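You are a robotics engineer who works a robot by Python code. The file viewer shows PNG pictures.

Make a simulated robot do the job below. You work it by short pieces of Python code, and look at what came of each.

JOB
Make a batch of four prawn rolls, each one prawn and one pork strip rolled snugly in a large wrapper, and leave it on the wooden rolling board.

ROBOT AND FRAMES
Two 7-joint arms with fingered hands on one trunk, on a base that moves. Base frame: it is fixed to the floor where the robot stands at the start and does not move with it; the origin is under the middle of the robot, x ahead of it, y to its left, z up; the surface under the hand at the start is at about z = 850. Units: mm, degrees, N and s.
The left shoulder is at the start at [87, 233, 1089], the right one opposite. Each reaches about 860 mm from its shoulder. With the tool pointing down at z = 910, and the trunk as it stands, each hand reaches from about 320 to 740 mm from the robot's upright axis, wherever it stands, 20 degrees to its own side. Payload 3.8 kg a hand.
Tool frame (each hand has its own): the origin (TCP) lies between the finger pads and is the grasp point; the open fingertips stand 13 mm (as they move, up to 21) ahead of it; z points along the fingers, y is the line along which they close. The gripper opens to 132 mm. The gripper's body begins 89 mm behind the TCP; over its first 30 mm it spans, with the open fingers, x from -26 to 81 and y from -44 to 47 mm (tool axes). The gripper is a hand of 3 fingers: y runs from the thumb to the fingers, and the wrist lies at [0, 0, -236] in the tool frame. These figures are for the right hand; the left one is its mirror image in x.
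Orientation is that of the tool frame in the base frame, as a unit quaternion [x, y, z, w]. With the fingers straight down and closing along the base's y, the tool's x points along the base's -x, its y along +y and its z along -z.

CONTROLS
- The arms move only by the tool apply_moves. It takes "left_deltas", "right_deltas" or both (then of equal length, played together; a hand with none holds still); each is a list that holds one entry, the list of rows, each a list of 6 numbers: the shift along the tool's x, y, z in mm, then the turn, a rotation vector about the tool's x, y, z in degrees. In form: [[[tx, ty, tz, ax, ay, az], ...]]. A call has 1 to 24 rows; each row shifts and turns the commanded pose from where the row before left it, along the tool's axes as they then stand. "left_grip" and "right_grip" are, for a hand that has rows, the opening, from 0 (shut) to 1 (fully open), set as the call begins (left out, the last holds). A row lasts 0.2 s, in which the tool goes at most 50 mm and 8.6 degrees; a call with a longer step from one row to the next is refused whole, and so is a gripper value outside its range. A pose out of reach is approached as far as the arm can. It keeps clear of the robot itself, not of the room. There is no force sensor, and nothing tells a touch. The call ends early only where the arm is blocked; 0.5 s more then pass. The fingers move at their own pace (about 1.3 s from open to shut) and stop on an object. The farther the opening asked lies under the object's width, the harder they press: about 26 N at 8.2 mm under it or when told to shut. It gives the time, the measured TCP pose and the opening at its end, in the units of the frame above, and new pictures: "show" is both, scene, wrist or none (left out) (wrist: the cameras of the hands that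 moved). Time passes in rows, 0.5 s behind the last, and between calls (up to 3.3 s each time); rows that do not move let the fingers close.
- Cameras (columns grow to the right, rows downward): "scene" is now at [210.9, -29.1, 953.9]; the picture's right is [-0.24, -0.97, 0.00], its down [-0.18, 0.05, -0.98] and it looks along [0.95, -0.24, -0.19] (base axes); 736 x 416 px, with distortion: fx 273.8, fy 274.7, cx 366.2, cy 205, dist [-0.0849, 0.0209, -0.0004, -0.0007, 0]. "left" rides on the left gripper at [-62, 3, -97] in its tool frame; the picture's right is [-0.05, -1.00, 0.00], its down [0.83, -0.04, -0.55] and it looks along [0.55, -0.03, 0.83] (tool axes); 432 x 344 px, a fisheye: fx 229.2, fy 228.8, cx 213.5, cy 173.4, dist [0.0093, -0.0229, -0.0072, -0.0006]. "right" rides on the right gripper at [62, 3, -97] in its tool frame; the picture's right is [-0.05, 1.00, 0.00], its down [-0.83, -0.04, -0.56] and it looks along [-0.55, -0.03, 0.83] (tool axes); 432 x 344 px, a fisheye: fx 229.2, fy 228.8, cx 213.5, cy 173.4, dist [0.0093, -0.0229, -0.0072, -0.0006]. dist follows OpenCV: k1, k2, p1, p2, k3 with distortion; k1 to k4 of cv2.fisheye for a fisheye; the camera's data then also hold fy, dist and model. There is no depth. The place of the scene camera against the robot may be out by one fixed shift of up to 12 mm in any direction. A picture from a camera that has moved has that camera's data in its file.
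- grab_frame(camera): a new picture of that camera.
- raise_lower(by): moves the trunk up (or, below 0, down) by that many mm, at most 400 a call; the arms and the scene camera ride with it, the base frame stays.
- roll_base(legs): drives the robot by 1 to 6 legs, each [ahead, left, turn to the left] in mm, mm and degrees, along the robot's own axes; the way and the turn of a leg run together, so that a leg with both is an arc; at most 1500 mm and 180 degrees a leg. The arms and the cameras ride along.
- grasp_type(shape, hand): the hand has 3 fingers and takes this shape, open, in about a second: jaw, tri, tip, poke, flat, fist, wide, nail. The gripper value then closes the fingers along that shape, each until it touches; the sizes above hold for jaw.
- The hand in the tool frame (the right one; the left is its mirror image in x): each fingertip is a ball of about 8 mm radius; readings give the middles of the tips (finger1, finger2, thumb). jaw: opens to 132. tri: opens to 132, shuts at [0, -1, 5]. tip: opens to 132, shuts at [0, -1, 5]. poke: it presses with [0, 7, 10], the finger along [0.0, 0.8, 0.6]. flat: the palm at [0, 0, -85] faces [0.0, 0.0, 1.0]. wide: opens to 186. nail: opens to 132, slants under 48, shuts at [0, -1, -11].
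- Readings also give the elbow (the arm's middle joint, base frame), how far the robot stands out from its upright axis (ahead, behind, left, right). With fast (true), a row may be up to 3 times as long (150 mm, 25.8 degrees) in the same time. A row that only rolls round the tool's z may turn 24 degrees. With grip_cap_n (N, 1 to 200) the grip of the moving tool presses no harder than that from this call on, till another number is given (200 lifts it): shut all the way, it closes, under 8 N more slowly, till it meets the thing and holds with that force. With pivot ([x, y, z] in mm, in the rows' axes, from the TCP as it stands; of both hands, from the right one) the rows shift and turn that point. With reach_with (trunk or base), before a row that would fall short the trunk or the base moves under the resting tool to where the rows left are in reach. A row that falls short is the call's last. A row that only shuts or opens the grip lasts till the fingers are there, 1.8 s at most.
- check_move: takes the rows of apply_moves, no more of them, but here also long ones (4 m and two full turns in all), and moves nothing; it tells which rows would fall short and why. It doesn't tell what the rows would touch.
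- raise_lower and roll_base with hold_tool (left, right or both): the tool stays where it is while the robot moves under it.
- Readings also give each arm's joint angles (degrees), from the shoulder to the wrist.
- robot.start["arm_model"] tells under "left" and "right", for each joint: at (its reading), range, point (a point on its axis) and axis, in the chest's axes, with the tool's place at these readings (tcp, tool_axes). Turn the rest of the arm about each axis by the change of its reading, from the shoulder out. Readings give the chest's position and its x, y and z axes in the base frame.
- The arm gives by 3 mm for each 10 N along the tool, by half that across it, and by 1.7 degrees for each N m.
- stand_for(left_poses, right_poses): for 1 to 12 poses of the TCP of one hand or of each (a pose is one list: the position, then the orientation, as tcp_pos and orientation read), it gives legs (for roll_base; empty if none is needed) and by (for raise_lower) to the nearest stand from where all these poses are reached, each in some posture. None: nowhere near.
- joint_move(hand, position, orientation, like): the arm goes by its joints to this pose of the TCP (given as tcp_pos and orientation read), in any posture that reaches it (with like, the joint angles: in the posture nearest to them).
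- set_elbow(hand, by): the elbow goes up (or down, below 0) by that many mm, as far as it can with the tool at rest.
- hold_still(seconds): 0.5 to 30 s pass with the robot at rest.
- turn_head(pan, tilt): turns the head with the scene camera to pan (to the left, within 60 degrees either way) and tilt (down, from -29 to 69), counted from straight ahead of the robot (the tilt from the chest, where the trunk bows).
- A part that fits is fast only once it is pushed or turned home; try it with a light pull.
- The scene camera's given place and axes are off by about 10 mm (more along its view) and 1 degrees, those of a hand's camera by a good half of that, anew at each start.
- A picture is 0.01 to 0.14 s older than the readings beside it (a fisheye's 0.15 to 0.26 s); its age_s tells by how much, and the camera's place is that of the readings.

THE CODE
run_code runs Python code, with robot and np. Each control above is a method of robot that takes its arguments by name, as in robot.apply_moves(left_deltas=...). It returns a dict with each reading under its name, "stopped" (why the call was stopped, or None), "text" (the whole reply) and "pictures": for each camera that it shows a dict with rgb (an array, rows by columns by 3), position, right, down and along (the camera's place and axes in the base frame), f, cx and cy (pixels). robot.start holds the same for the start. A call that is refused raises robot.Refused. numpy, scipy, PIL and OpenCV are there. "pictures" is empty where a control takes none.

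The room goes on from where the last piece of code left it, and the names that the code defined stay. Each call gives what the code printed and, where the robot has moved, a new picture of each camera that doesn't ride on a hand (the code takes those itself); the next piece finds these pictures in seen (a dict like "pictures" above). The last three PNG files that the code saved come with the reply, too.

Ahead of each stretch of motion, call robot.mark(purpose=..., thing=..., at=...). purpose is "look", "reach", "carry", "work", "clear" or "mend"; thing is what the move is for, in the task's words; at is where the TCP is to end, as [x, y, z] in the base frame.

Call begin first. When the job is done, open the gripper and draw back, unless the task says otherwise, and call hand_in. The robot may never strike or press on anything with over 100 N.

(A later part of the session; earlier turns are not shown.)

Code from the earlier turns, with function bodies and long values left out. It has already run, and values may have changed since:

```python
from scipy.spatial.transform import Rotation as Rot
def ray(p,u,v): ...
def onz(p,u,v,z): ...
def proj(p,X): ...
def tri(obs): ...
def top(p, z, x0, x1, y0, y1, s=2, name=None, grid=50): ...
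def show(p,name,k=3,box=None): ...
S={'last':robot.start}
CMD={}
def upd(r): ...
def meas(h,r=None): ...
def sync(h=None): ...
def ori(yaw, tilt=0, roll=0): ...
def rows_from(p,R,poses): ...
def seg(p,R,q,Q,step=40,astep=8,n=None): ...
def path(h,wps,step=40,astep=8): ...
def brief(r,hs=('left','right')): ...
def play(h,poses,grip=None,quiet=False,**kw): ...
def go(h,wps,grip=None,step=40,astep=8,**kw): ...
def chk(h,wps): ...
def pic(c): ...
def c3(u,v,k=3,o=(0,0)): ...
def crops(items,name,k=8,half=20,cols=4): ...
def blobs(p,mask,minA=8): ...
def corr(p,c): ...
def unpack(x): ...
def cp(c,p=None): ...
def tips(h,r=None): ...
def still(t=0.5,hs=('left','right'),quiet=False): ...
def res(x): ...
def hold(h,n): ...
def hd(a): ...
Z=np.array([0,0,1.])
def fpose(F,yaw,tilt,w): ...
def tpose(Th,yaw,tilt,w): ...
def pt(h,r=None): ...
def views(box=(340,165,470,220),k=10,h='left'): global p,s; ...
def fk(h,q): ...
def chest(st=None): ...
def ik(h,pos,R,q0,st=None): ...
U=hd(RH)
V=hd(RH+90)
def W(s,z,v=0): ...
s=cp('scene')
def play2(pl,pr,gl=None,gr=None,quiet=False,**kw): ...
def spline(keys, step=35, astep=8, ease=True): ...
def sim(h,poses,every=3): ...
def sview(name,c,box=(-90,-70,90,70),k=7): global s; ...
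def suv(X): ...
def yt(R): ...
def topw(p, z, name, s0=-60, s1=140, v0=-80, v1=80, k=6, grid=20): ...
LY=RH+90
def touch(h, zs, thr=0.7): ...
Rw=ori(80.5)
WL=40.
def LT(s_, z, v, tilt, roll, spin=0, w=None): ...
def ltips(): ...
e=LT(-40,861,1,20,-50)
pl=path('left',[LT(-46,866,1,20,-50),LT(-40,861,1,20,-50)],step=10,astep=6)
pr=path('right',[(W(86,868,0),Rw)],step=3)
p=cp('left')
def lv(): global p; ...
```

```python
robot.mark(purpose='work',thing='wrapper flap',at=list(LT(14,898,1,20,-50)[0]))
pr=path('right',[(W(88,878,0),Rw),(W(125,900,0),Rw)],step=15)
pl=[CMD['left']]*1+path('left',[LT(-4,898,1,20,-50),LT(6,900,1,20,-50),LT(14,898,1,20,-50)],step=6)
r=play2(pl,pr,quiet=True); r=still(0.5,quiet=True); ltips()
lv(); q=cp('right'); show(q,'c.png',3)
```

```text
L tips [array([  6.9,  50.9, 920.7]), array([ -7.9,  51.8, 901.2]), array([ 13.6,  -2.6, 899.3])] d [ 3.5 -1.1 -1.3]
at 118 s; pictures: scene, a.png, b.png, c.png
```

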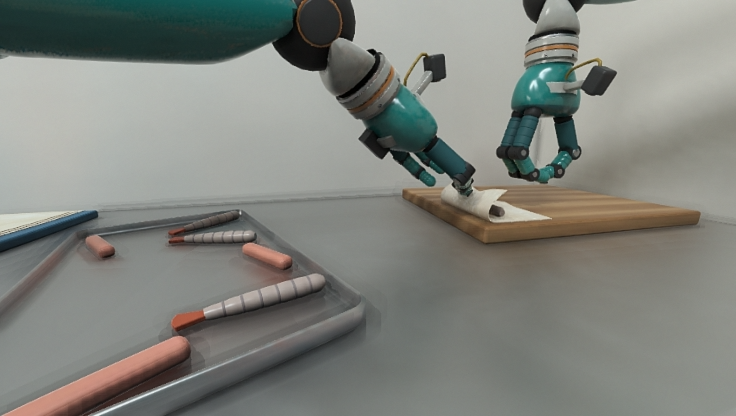

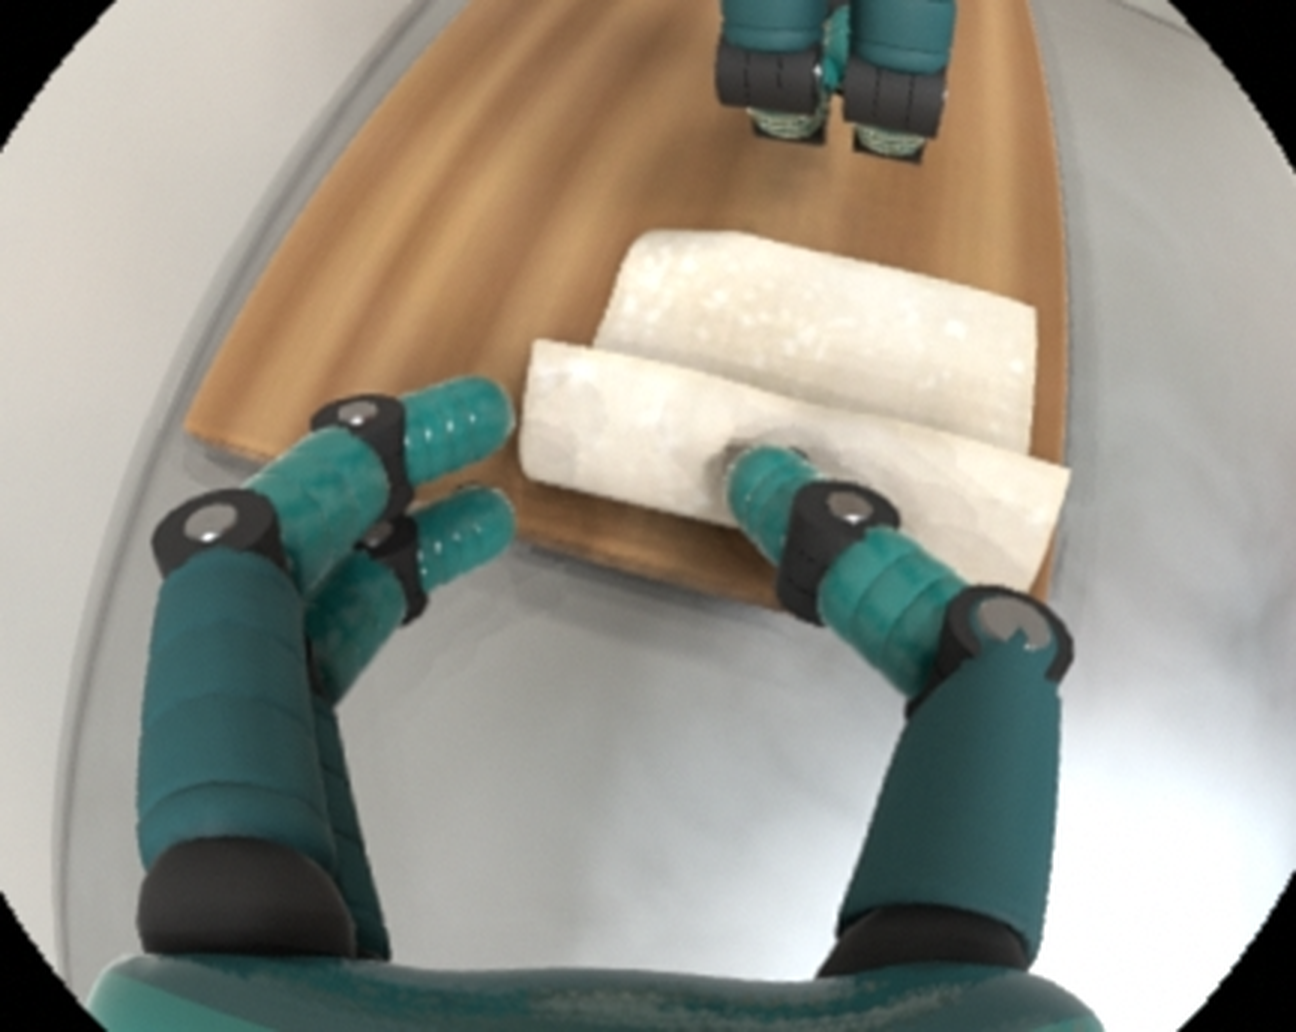

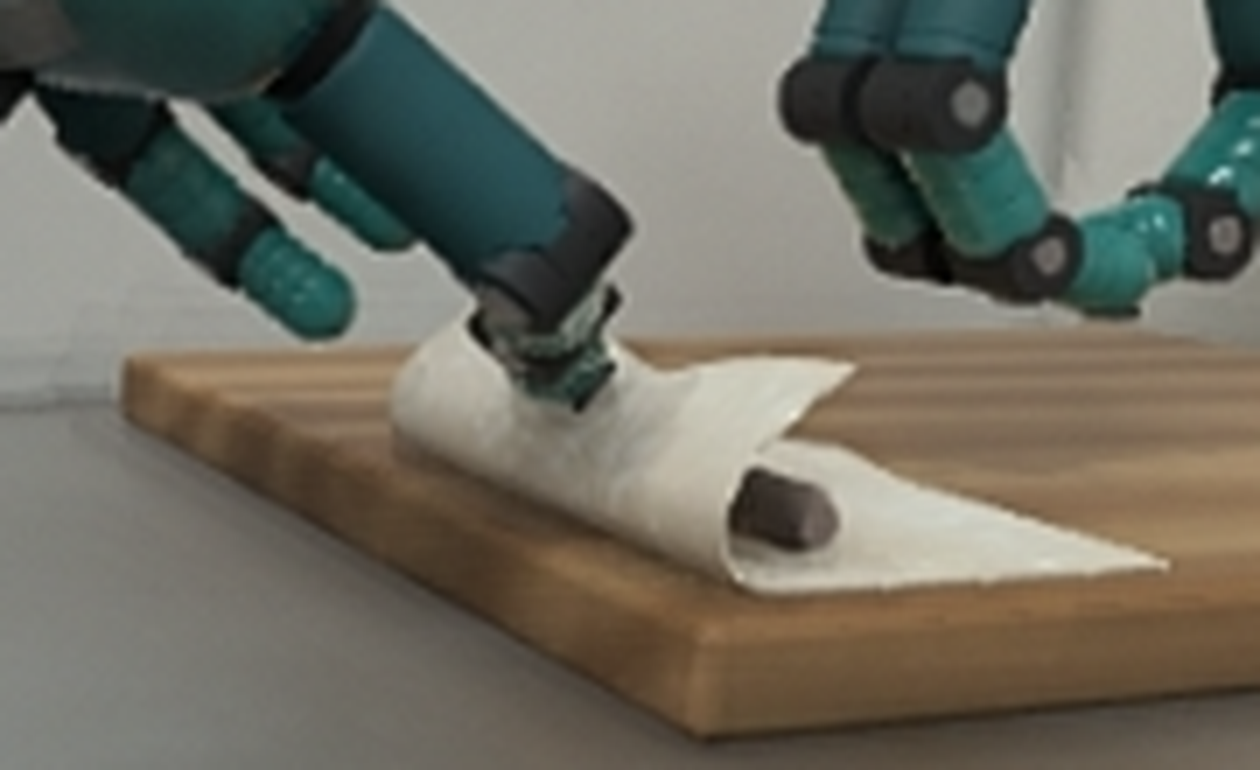

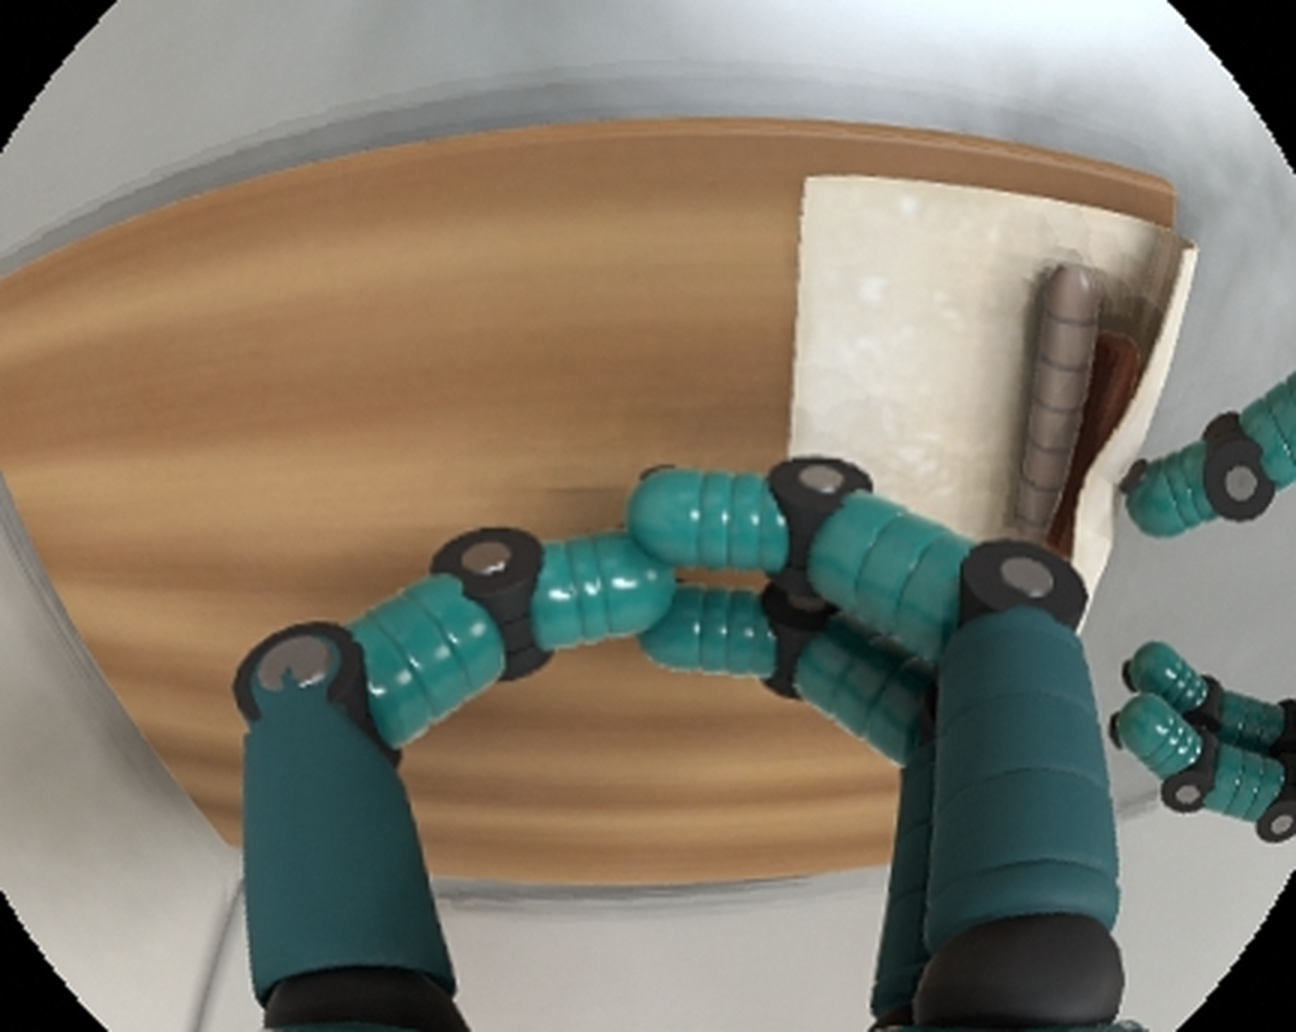

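```python
def so(c=None,box=(-90,-55)):
    uv=proj(s,W(30,890) if c is None else c)[0].astype(int); return (uv[0]+box[0],uv[1]+box[1])
X_,e=tri([(p,*c3(1070,470)),(s,*c3(857,365,7,so())),(q,*c3(1197,247))]); print('corner',suv(X_),np.round(e,1))
X_,e=tri([(p,*c3(775,393)),(q,*c3(1088,478))]); print('mid edge',suv(X_),np.round(e,1))
X_,e=tri([(s,*c3(812,520,7,so())),(q,*c3(1073,275))]); print('prawn head',suv(X_),np.round(e,1))
r=go('left',[LT(21,895,3,20,-50),LT(27,891.5,3,20,-50)],step=4,quiet=True); r=still(0.5,quiet=True); ltips()
lv(); q=cp('right'); show(q,'c.png',6,(250,40,432,230))
```

```text
corner [ 28.7 -56.8 903.5] [1.9 1.  1.3]
mid edge [ 33.8   2.1 891. ] [4.2 4.2]
prawn head [ 37.  -42.4 875.8] [1. 1.]
   L tips [array([ 18.9,  55.1, 912. ]), array([  4. ,  56. , 892.6]), array([ 26. ,   2.4, 890.9])] d [ 1.2 -1.7  0.8]
at 123 s; pictures: scene, a.png, b.png, c.png
```

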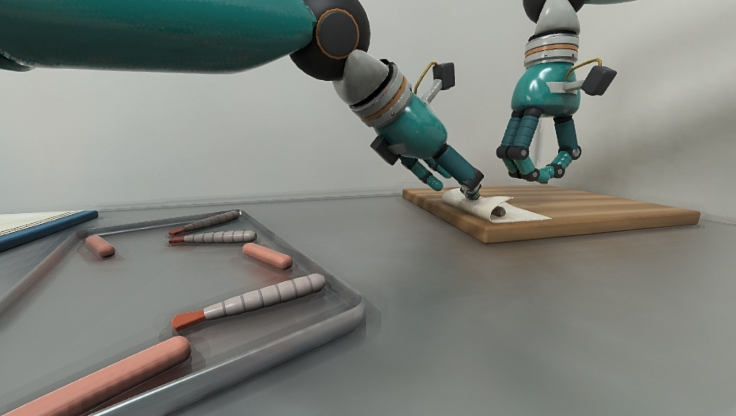

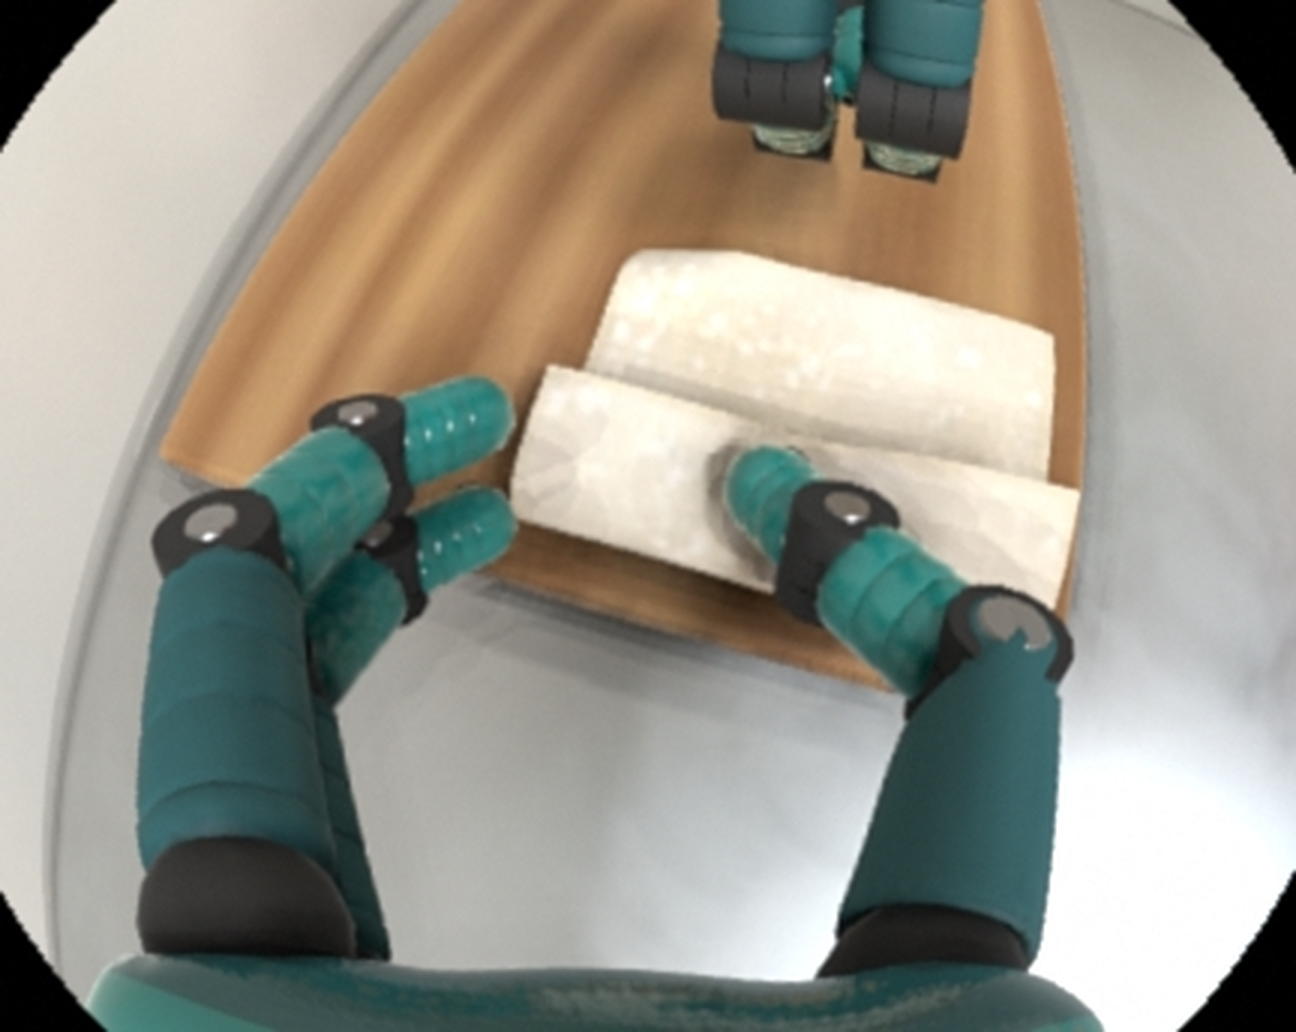

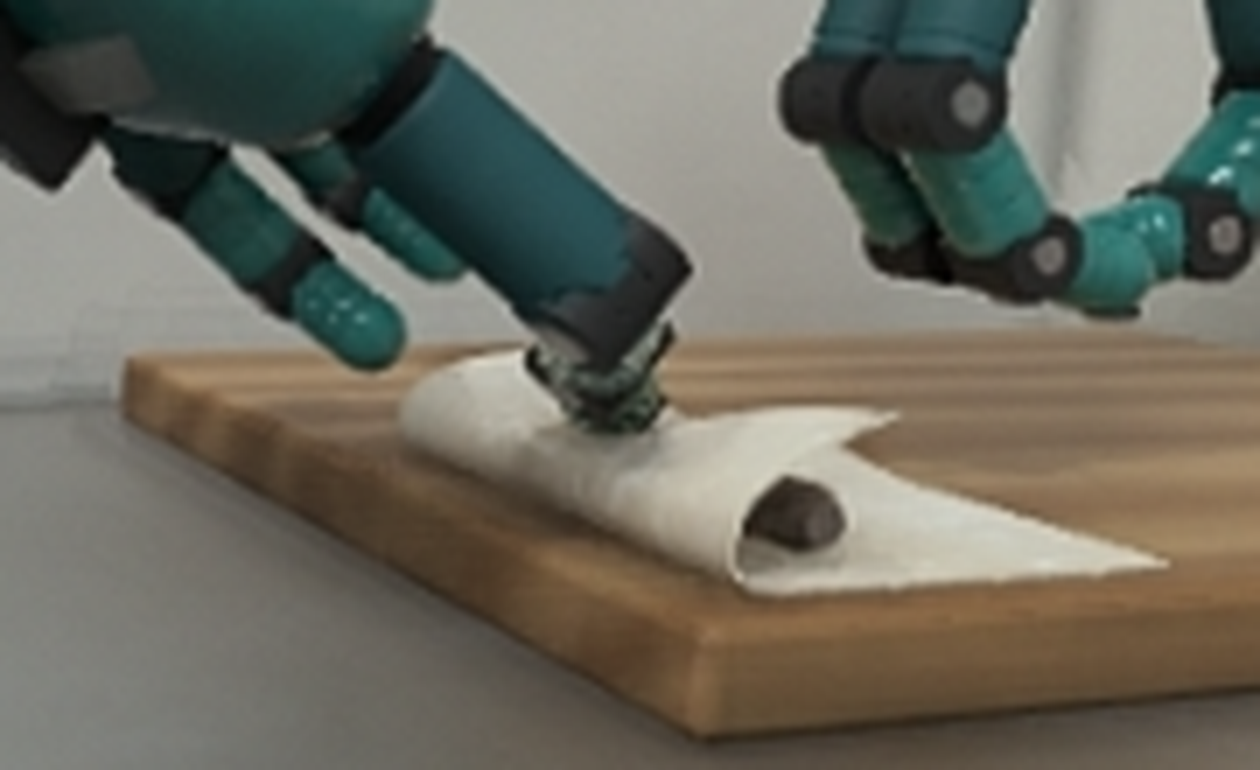

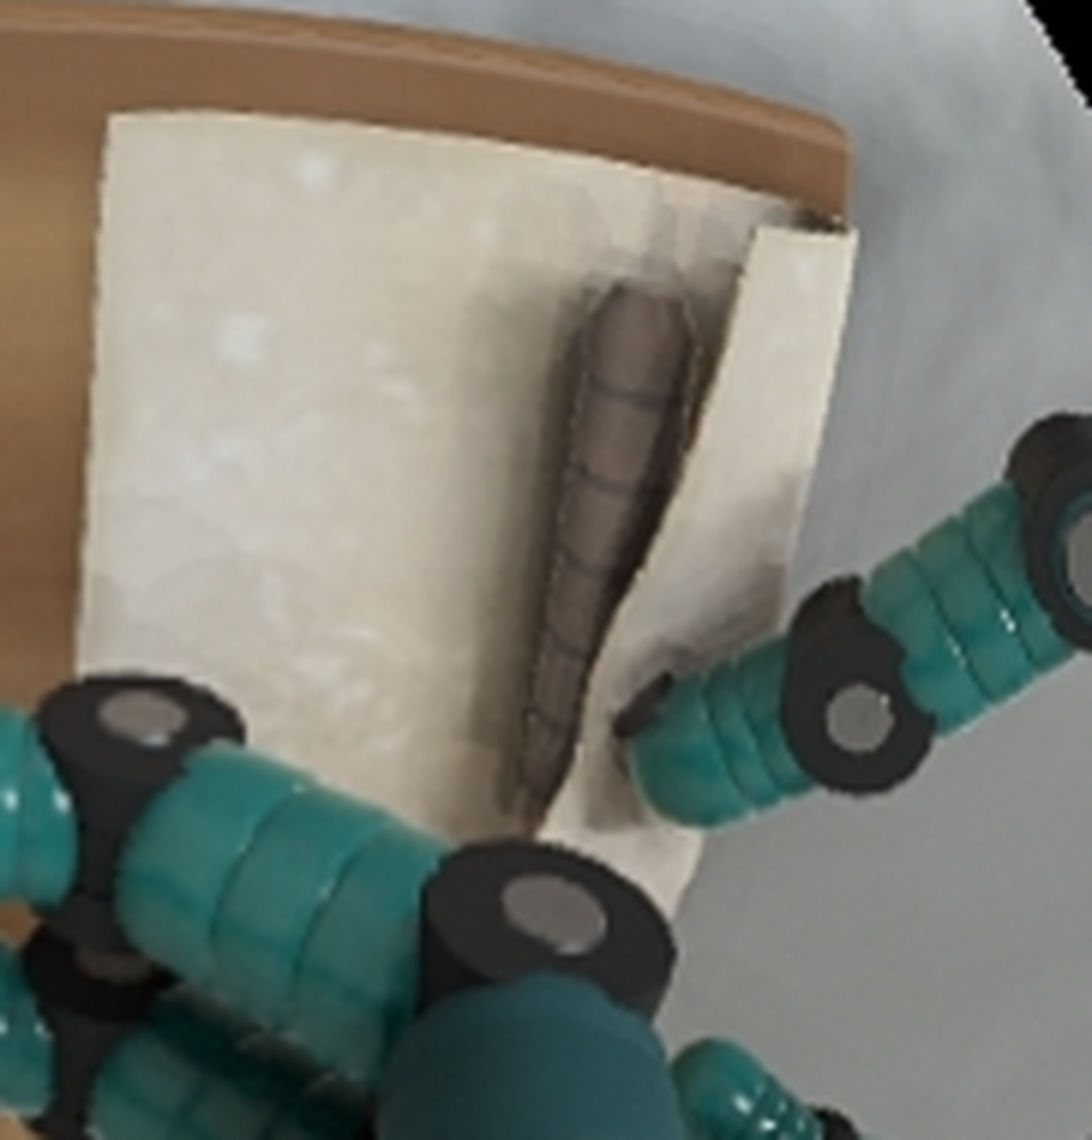

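```python
r=go('left',[LT(47,892,3,20,-50)],step=4,quiet=True); r=still(0.5,quiet=True); ltips()
def lv3():
    global q
    lv(); q=cp('right'); show(q,'c.png',6,(230,40,412,230))
lv3()
```

```text
L tips [array([ 39. ,  53.8, 914.1]), array([ 24.2,  54.7, 894.7]), array([ 46.2,   1.2, 892.9])] d [ 2.5 -1.8 -0.7]
at 128 s; pictures: scene, a.png, b.png, c.png
```

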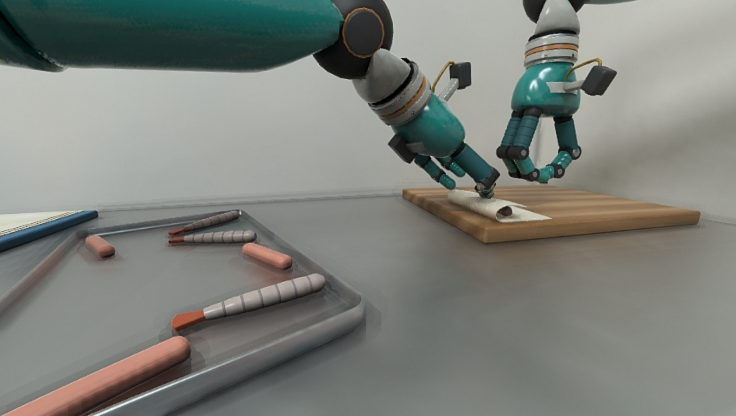

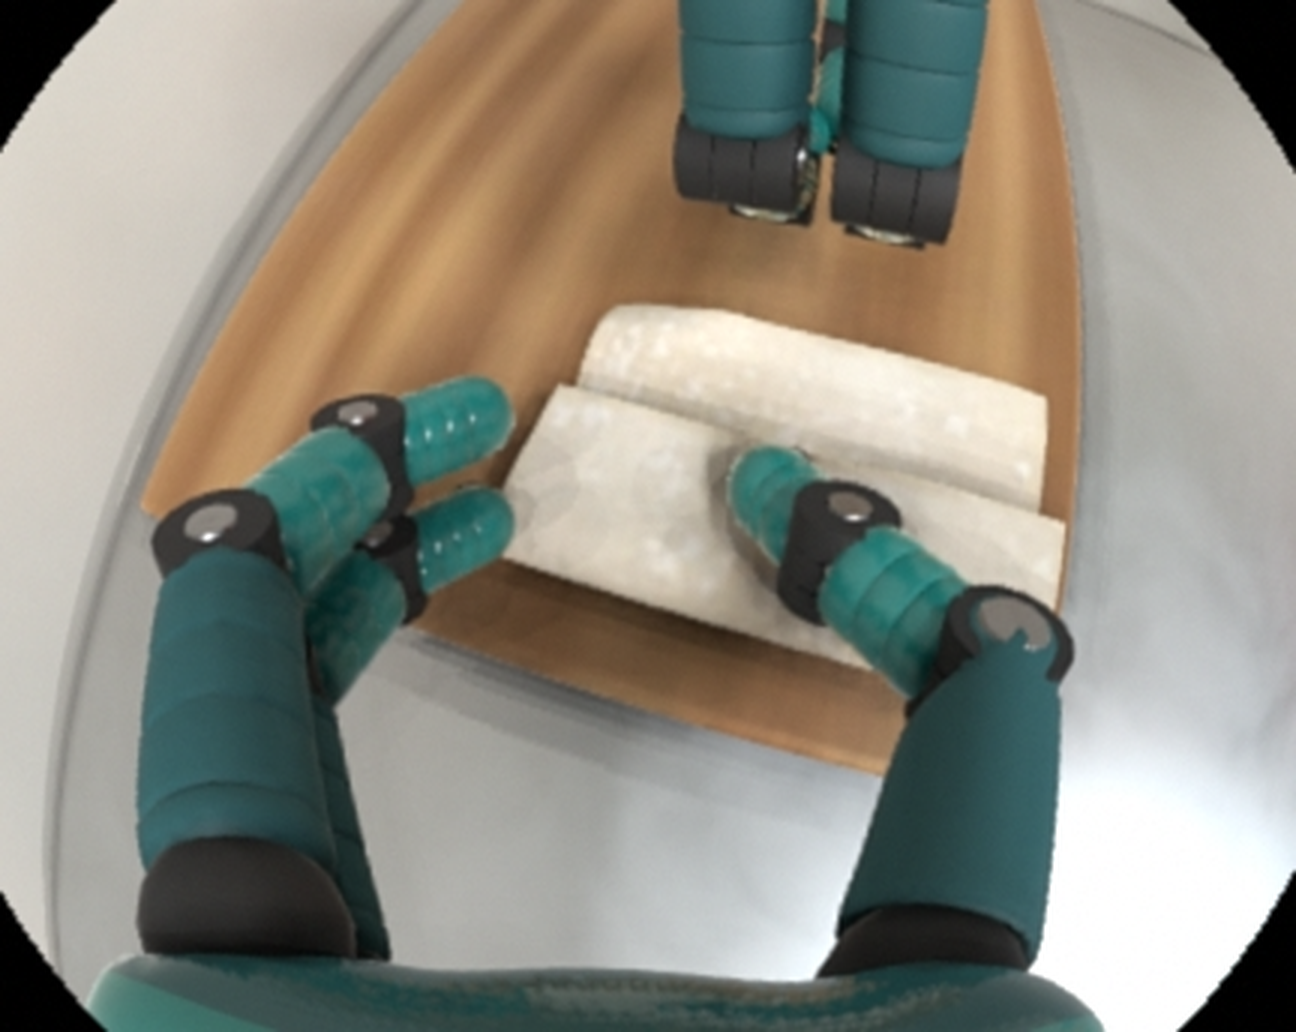

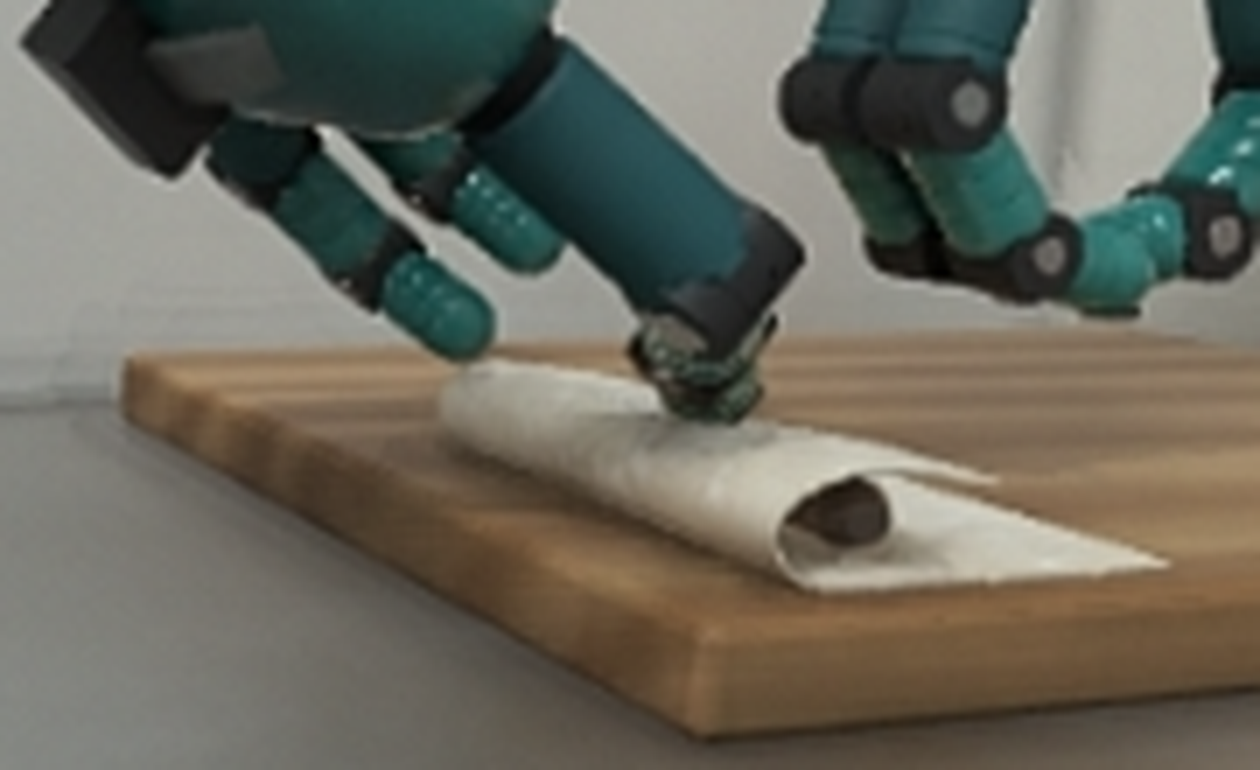

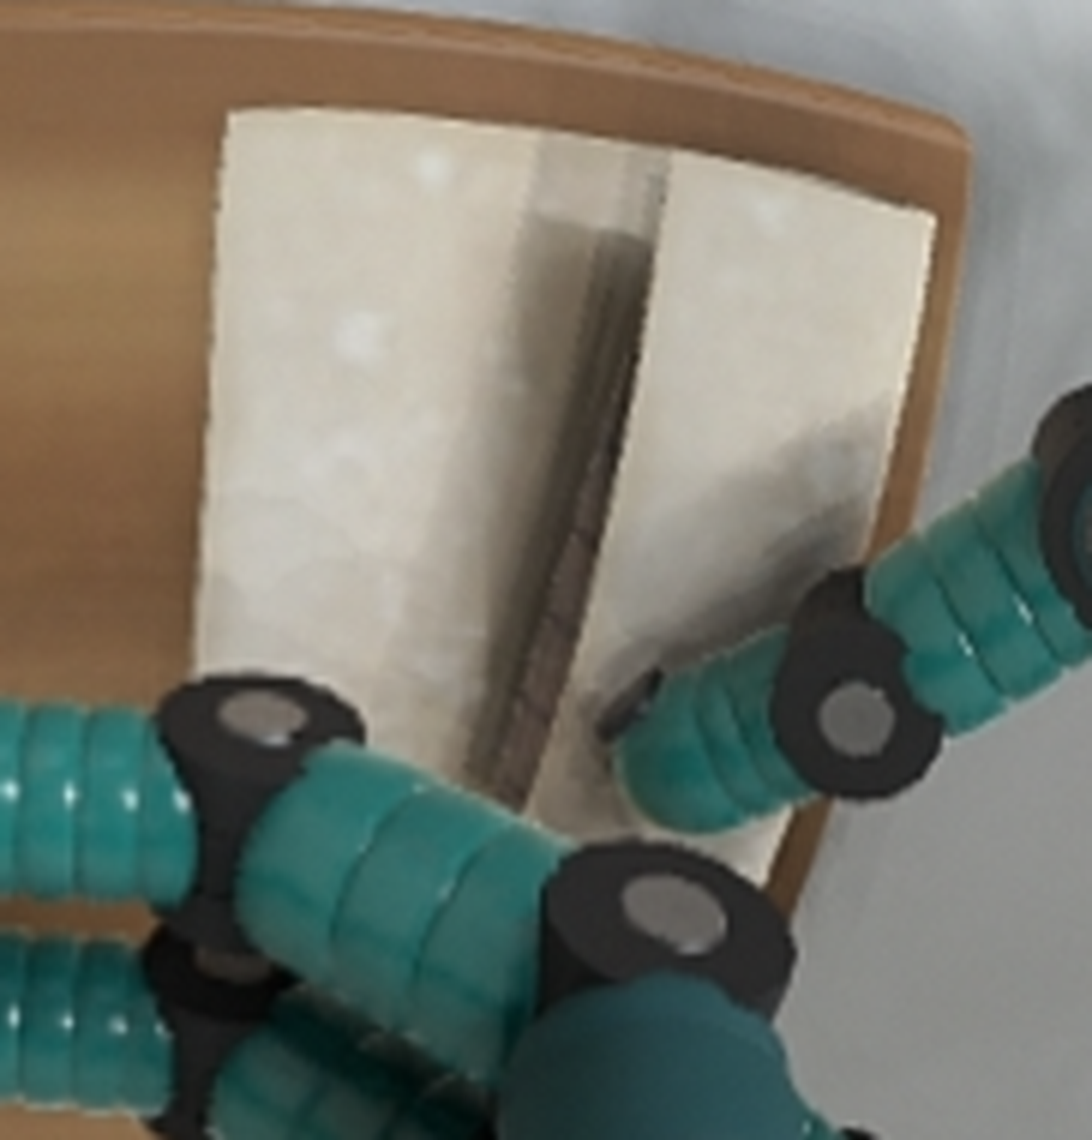

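```python
X_,e=tri([(p,*c3(1065,522)),(s,*c3(1000,483,7,so())),(q,*c3(672,152,6,(230,40)))]); print('corner',suv(X_),np.round(e,1))
d=ray(s,*c3(862,518,7,so())); o_=suv(s['position']); dd=np.array([d@U,d@V,d[2]]); print('head',o_+dd*(-42.4-o_[1])/dd[1])
r=go('left',[LT(47,901,3,20,-50)],step=4,quiet=True); r=still(0.5,quiet=True); ltips()
lv3()
```

```text
corner [ 57.3 -58.9 885.1] [0.2 0.5 0.3]
head [ 45.5 -42.4 876.4]
   L tips [array([ 40.5,  55.6, 922.1]), array([ 25.7,  56.5, 902.7]), array([ 47.6,   2.9, 900.8])] d [ 1.  -0.1  0.3]
at 133 s; pictures: scene, a.png, b.png, c.png
```

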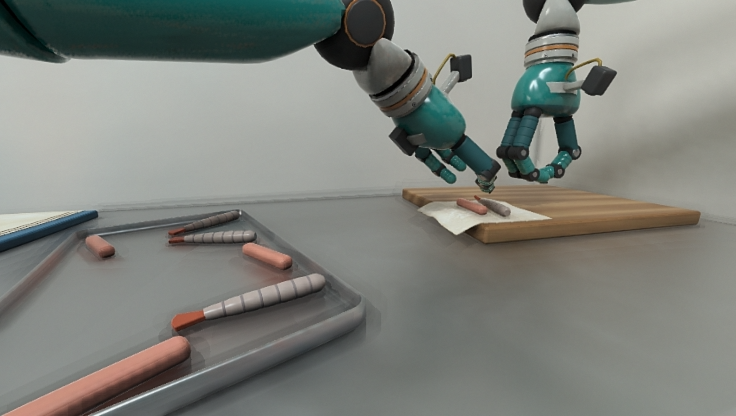

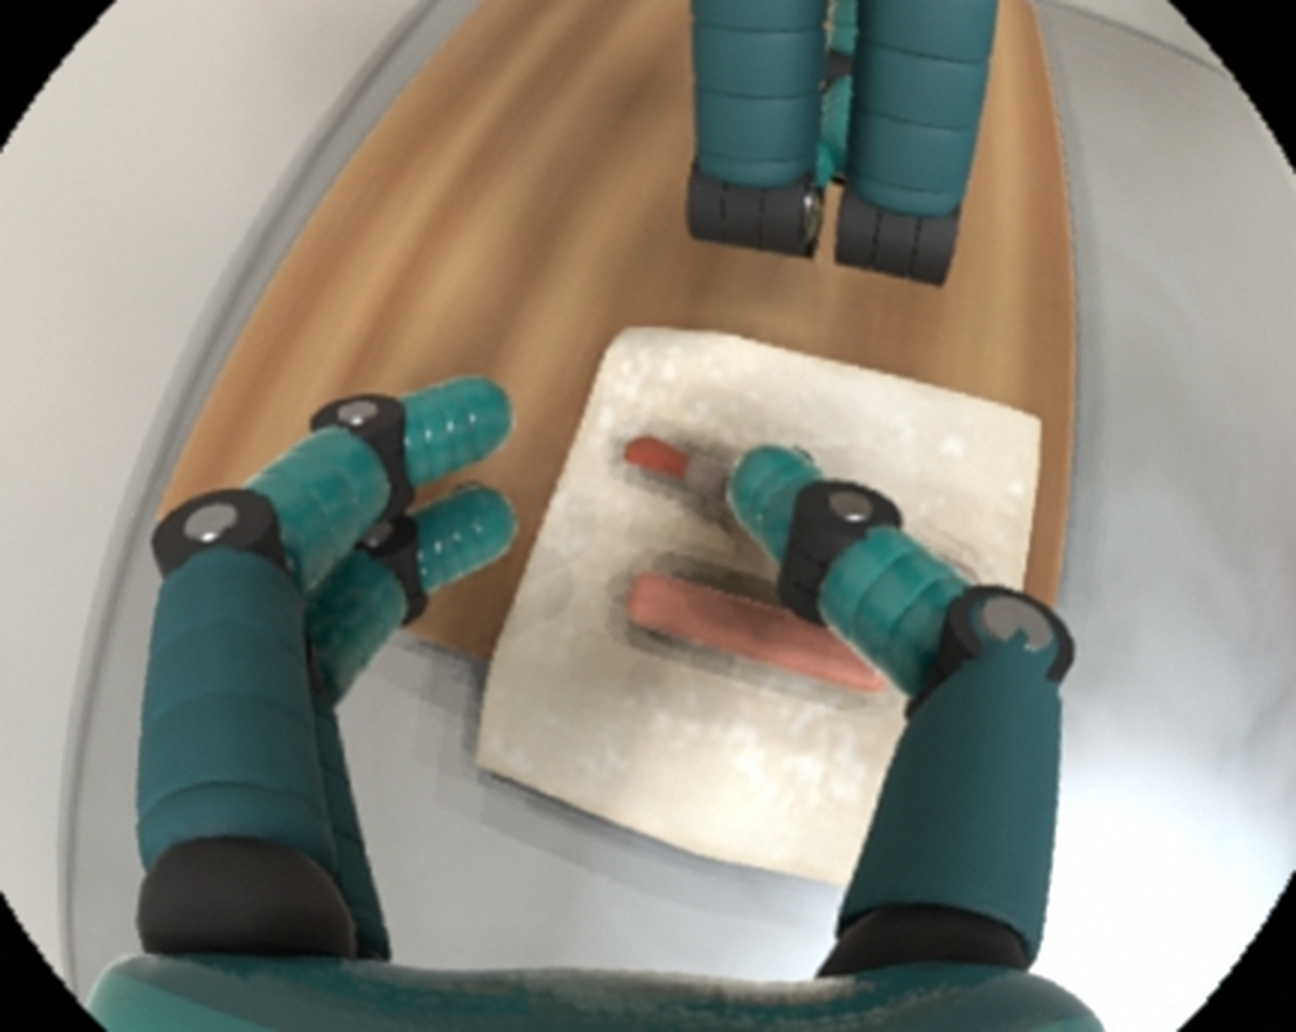

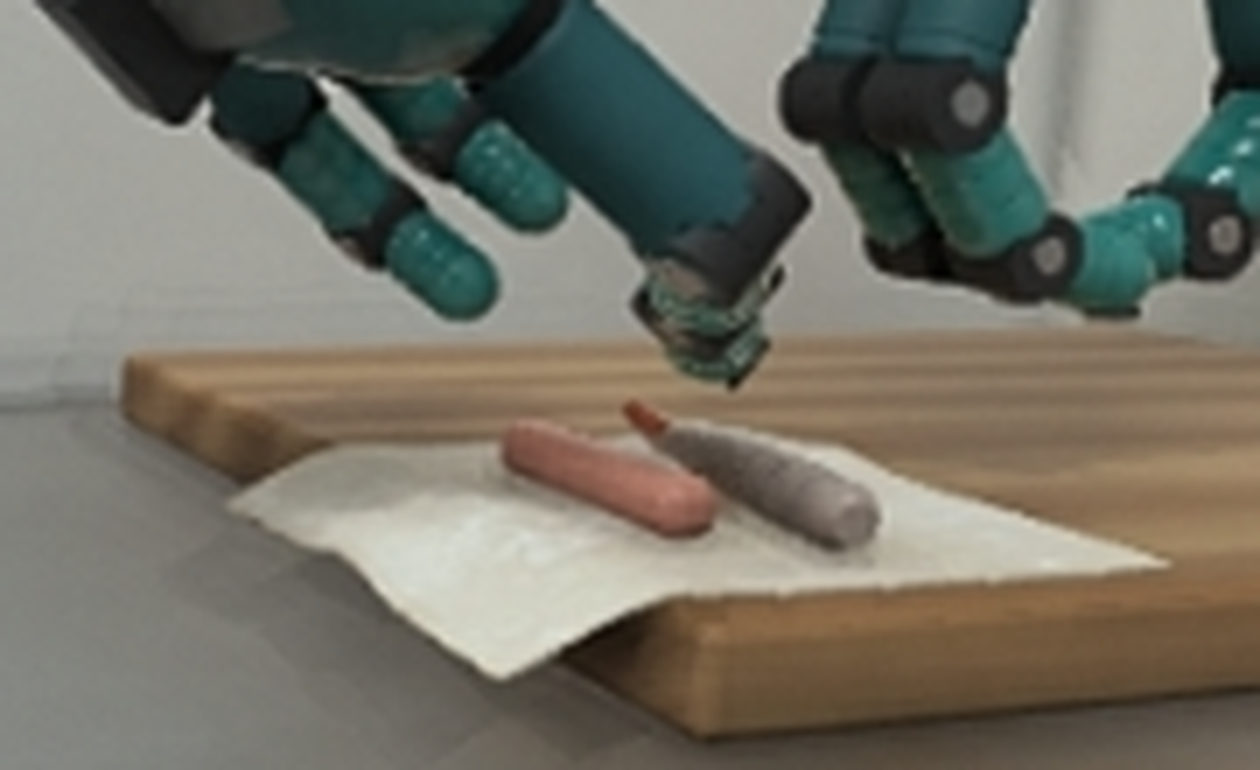

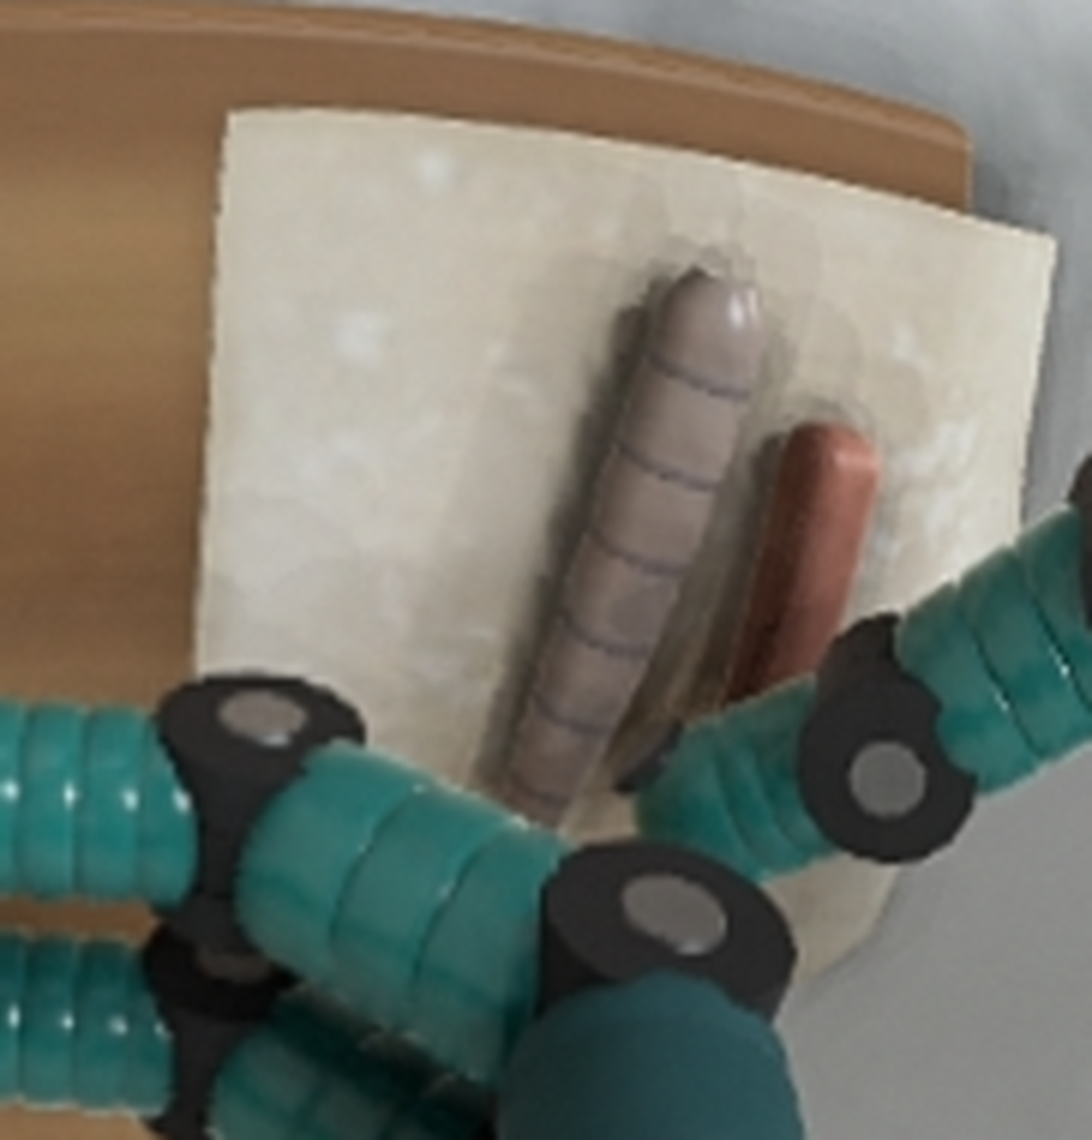

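```python
sync()
robot.mark(purpose='clear',thing='wrapper',at=[590,290,930])
p0,R0_=CMD['left']
pl=path('left',[(p0-60*U+35*Z,R0_),(np.array([575,40,960.]),ori(-7,18,-22)),(np.array([590,290,935.]),ori(-4.5,14))],step=42)
pr=path('right',[(W(125,900),Rw),(W(118,925),Rw)],step=12)
r=play2(pl,pr,gl=21/132)
robot.mark(purpose='mend',thing='prawn',at=list(W(45,890)))
r=upd(robot.grasp_type(shape='jaw',hand='right')); r=still(0.5,quiet=True)
q=cp('right'); topw(q,874,'a.png'); sview('b.png',W(30,890),(-90,-55,90,55))
```

```text
t=136.4 stopped=None
 left: [589.9 290.2 935.3] cmd-meas [ 0.1 -0.2 -0.3] dR 0.3 w=21.3 J=[108.8, 96.6, -71.5, 117.7, 94.8, -80.3, 47.5] elb=[328.1, 508.4, 1155.1]
 right: [ 537.5 -394.8  925. ] cmd-meas [-0.4  2.7  0. ] dR 0.4 w=0.0 J=[113.0, 93.4, -79.5, 103.5, 103.9, -88.8, -49.0] elb=[270.7, -529.0, 1162.1]
at 138 s; pictures: scene, a.png, b.png
```

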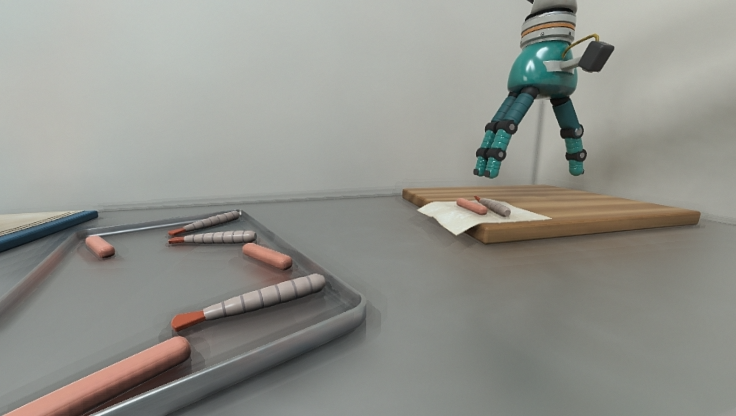

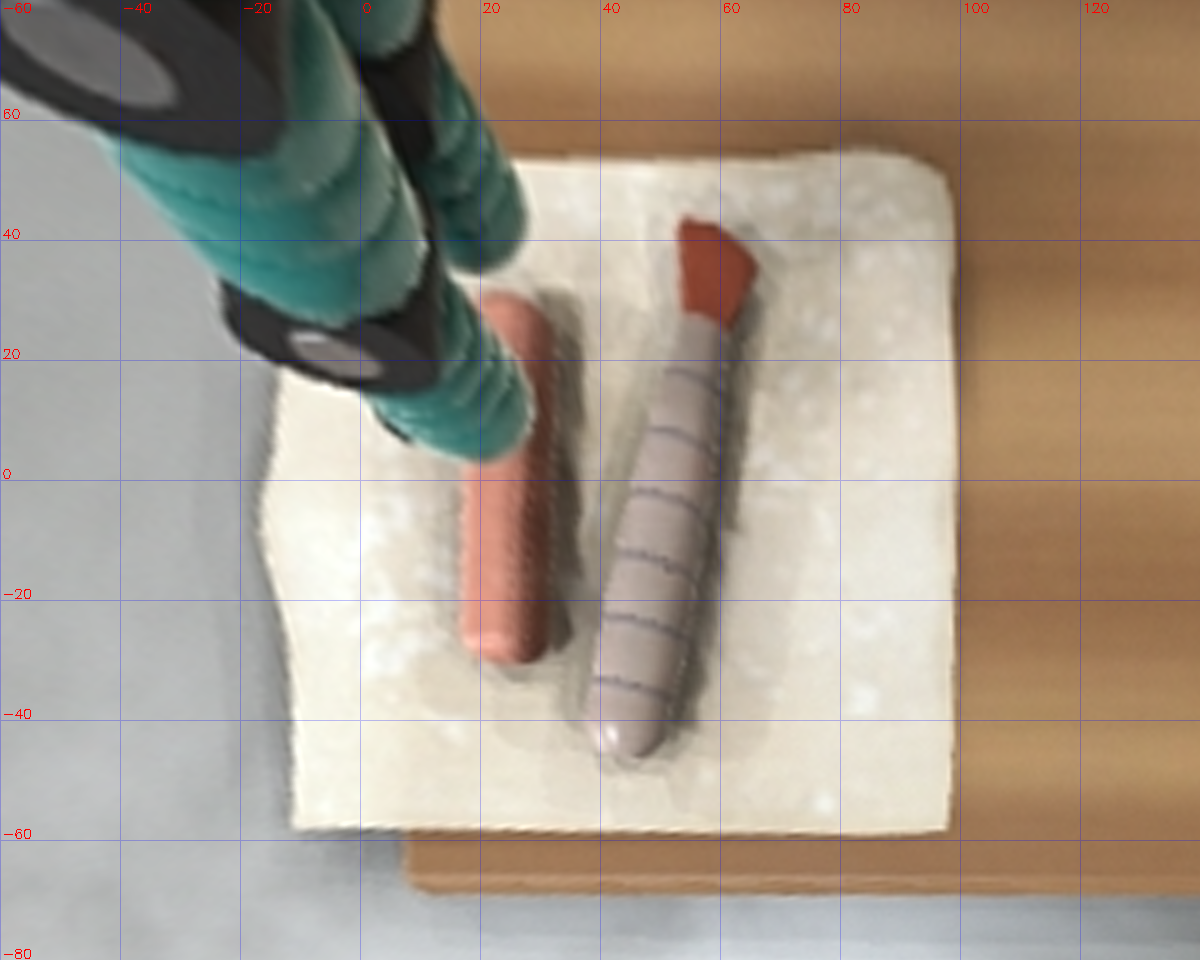

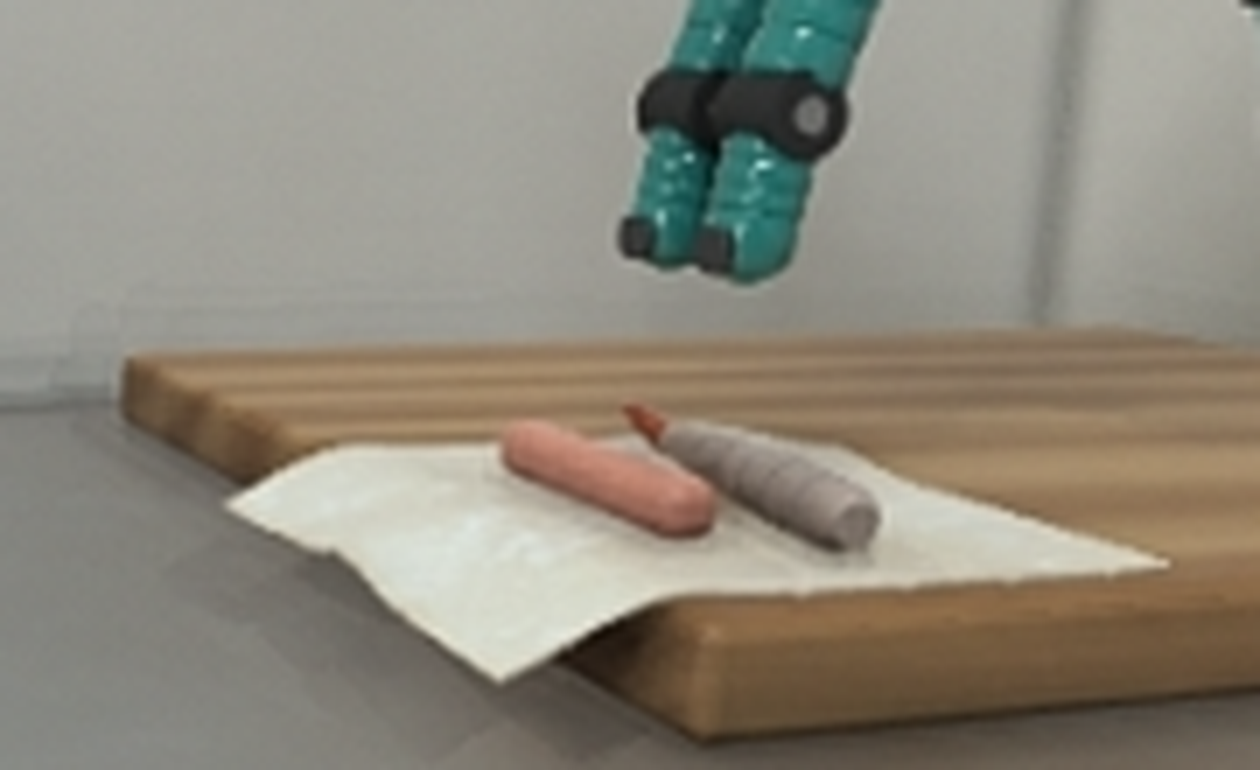

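```python
RY=80.5; WR=13.
def RF(s_,z,tilt,v=0,w=None): return fpose(W(s_,z,v),RY,tilt,WR if w is None else w)
def RT(s_,z,tilt,v=0,w=None): return tpose(W(s_,z,v),RY,tilt,WR if w is None else w)
def rtips():
    t=tips('right'); r=S['last']; print('   R F',suv(t[0]),suv(t[1]),'Th',suv(t[2]),'w',r['right_grip_width'],'d',CMD['right'][0]-meas('right')[0],'elb',r['right_elbow'],'j6',r['right_joint angles'][5])
robot.mark(purpose='mend',thing='prawn',at=list(RT(50,880.5,24)[0]))
r=upd(robot.set_elbow(hand='right',by=70)); print(r['right_elbow'],r['stands out'],r['right_joint angles']); sync('right')
r=play('right',seg(*CMD['right'],*RT(76,915,10),n=7),grip=WR/132,grip_cap_n=200,quiet=True); rtips()
r=go('right',[RT(74,881,24)],step=10,astep=5,quiet=True); r=still(0.5,quiet=True); rtips()
def rv(z=874):
    global q
    q=cp('right'); topw(q,z,'a.png'); sview('b.png',W(30,890),(-90,-55,90,55))
rv()
```

```text
[266.5, -502.1, 1228.6] [544.0, 280.0, 595.0, 569.0] [152.6, 89.7, -130.0, 102.8, 112.6, -75.1, -53.5]
   R F [ 39.8 -12.  919.1] [ 39.9  12.7 918.6] Th [ 88.7  -0.4 910.7] w 33.0 d [-0.4 -1.8  1.4] elb [274.1, -504.1, 1210.7] j6 -69.9
   R F [ 43.3 -12.  893.7] [ 43.9  12.1 894. ] Th [ 70.9  -0.2 882.5] w 13.6 d [-0.6 -2.8 -1.3] elb [256.1, -524.2, 1188.1] j6 -60.6
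at 143 s; pictures: scene, a.png, b.png
```

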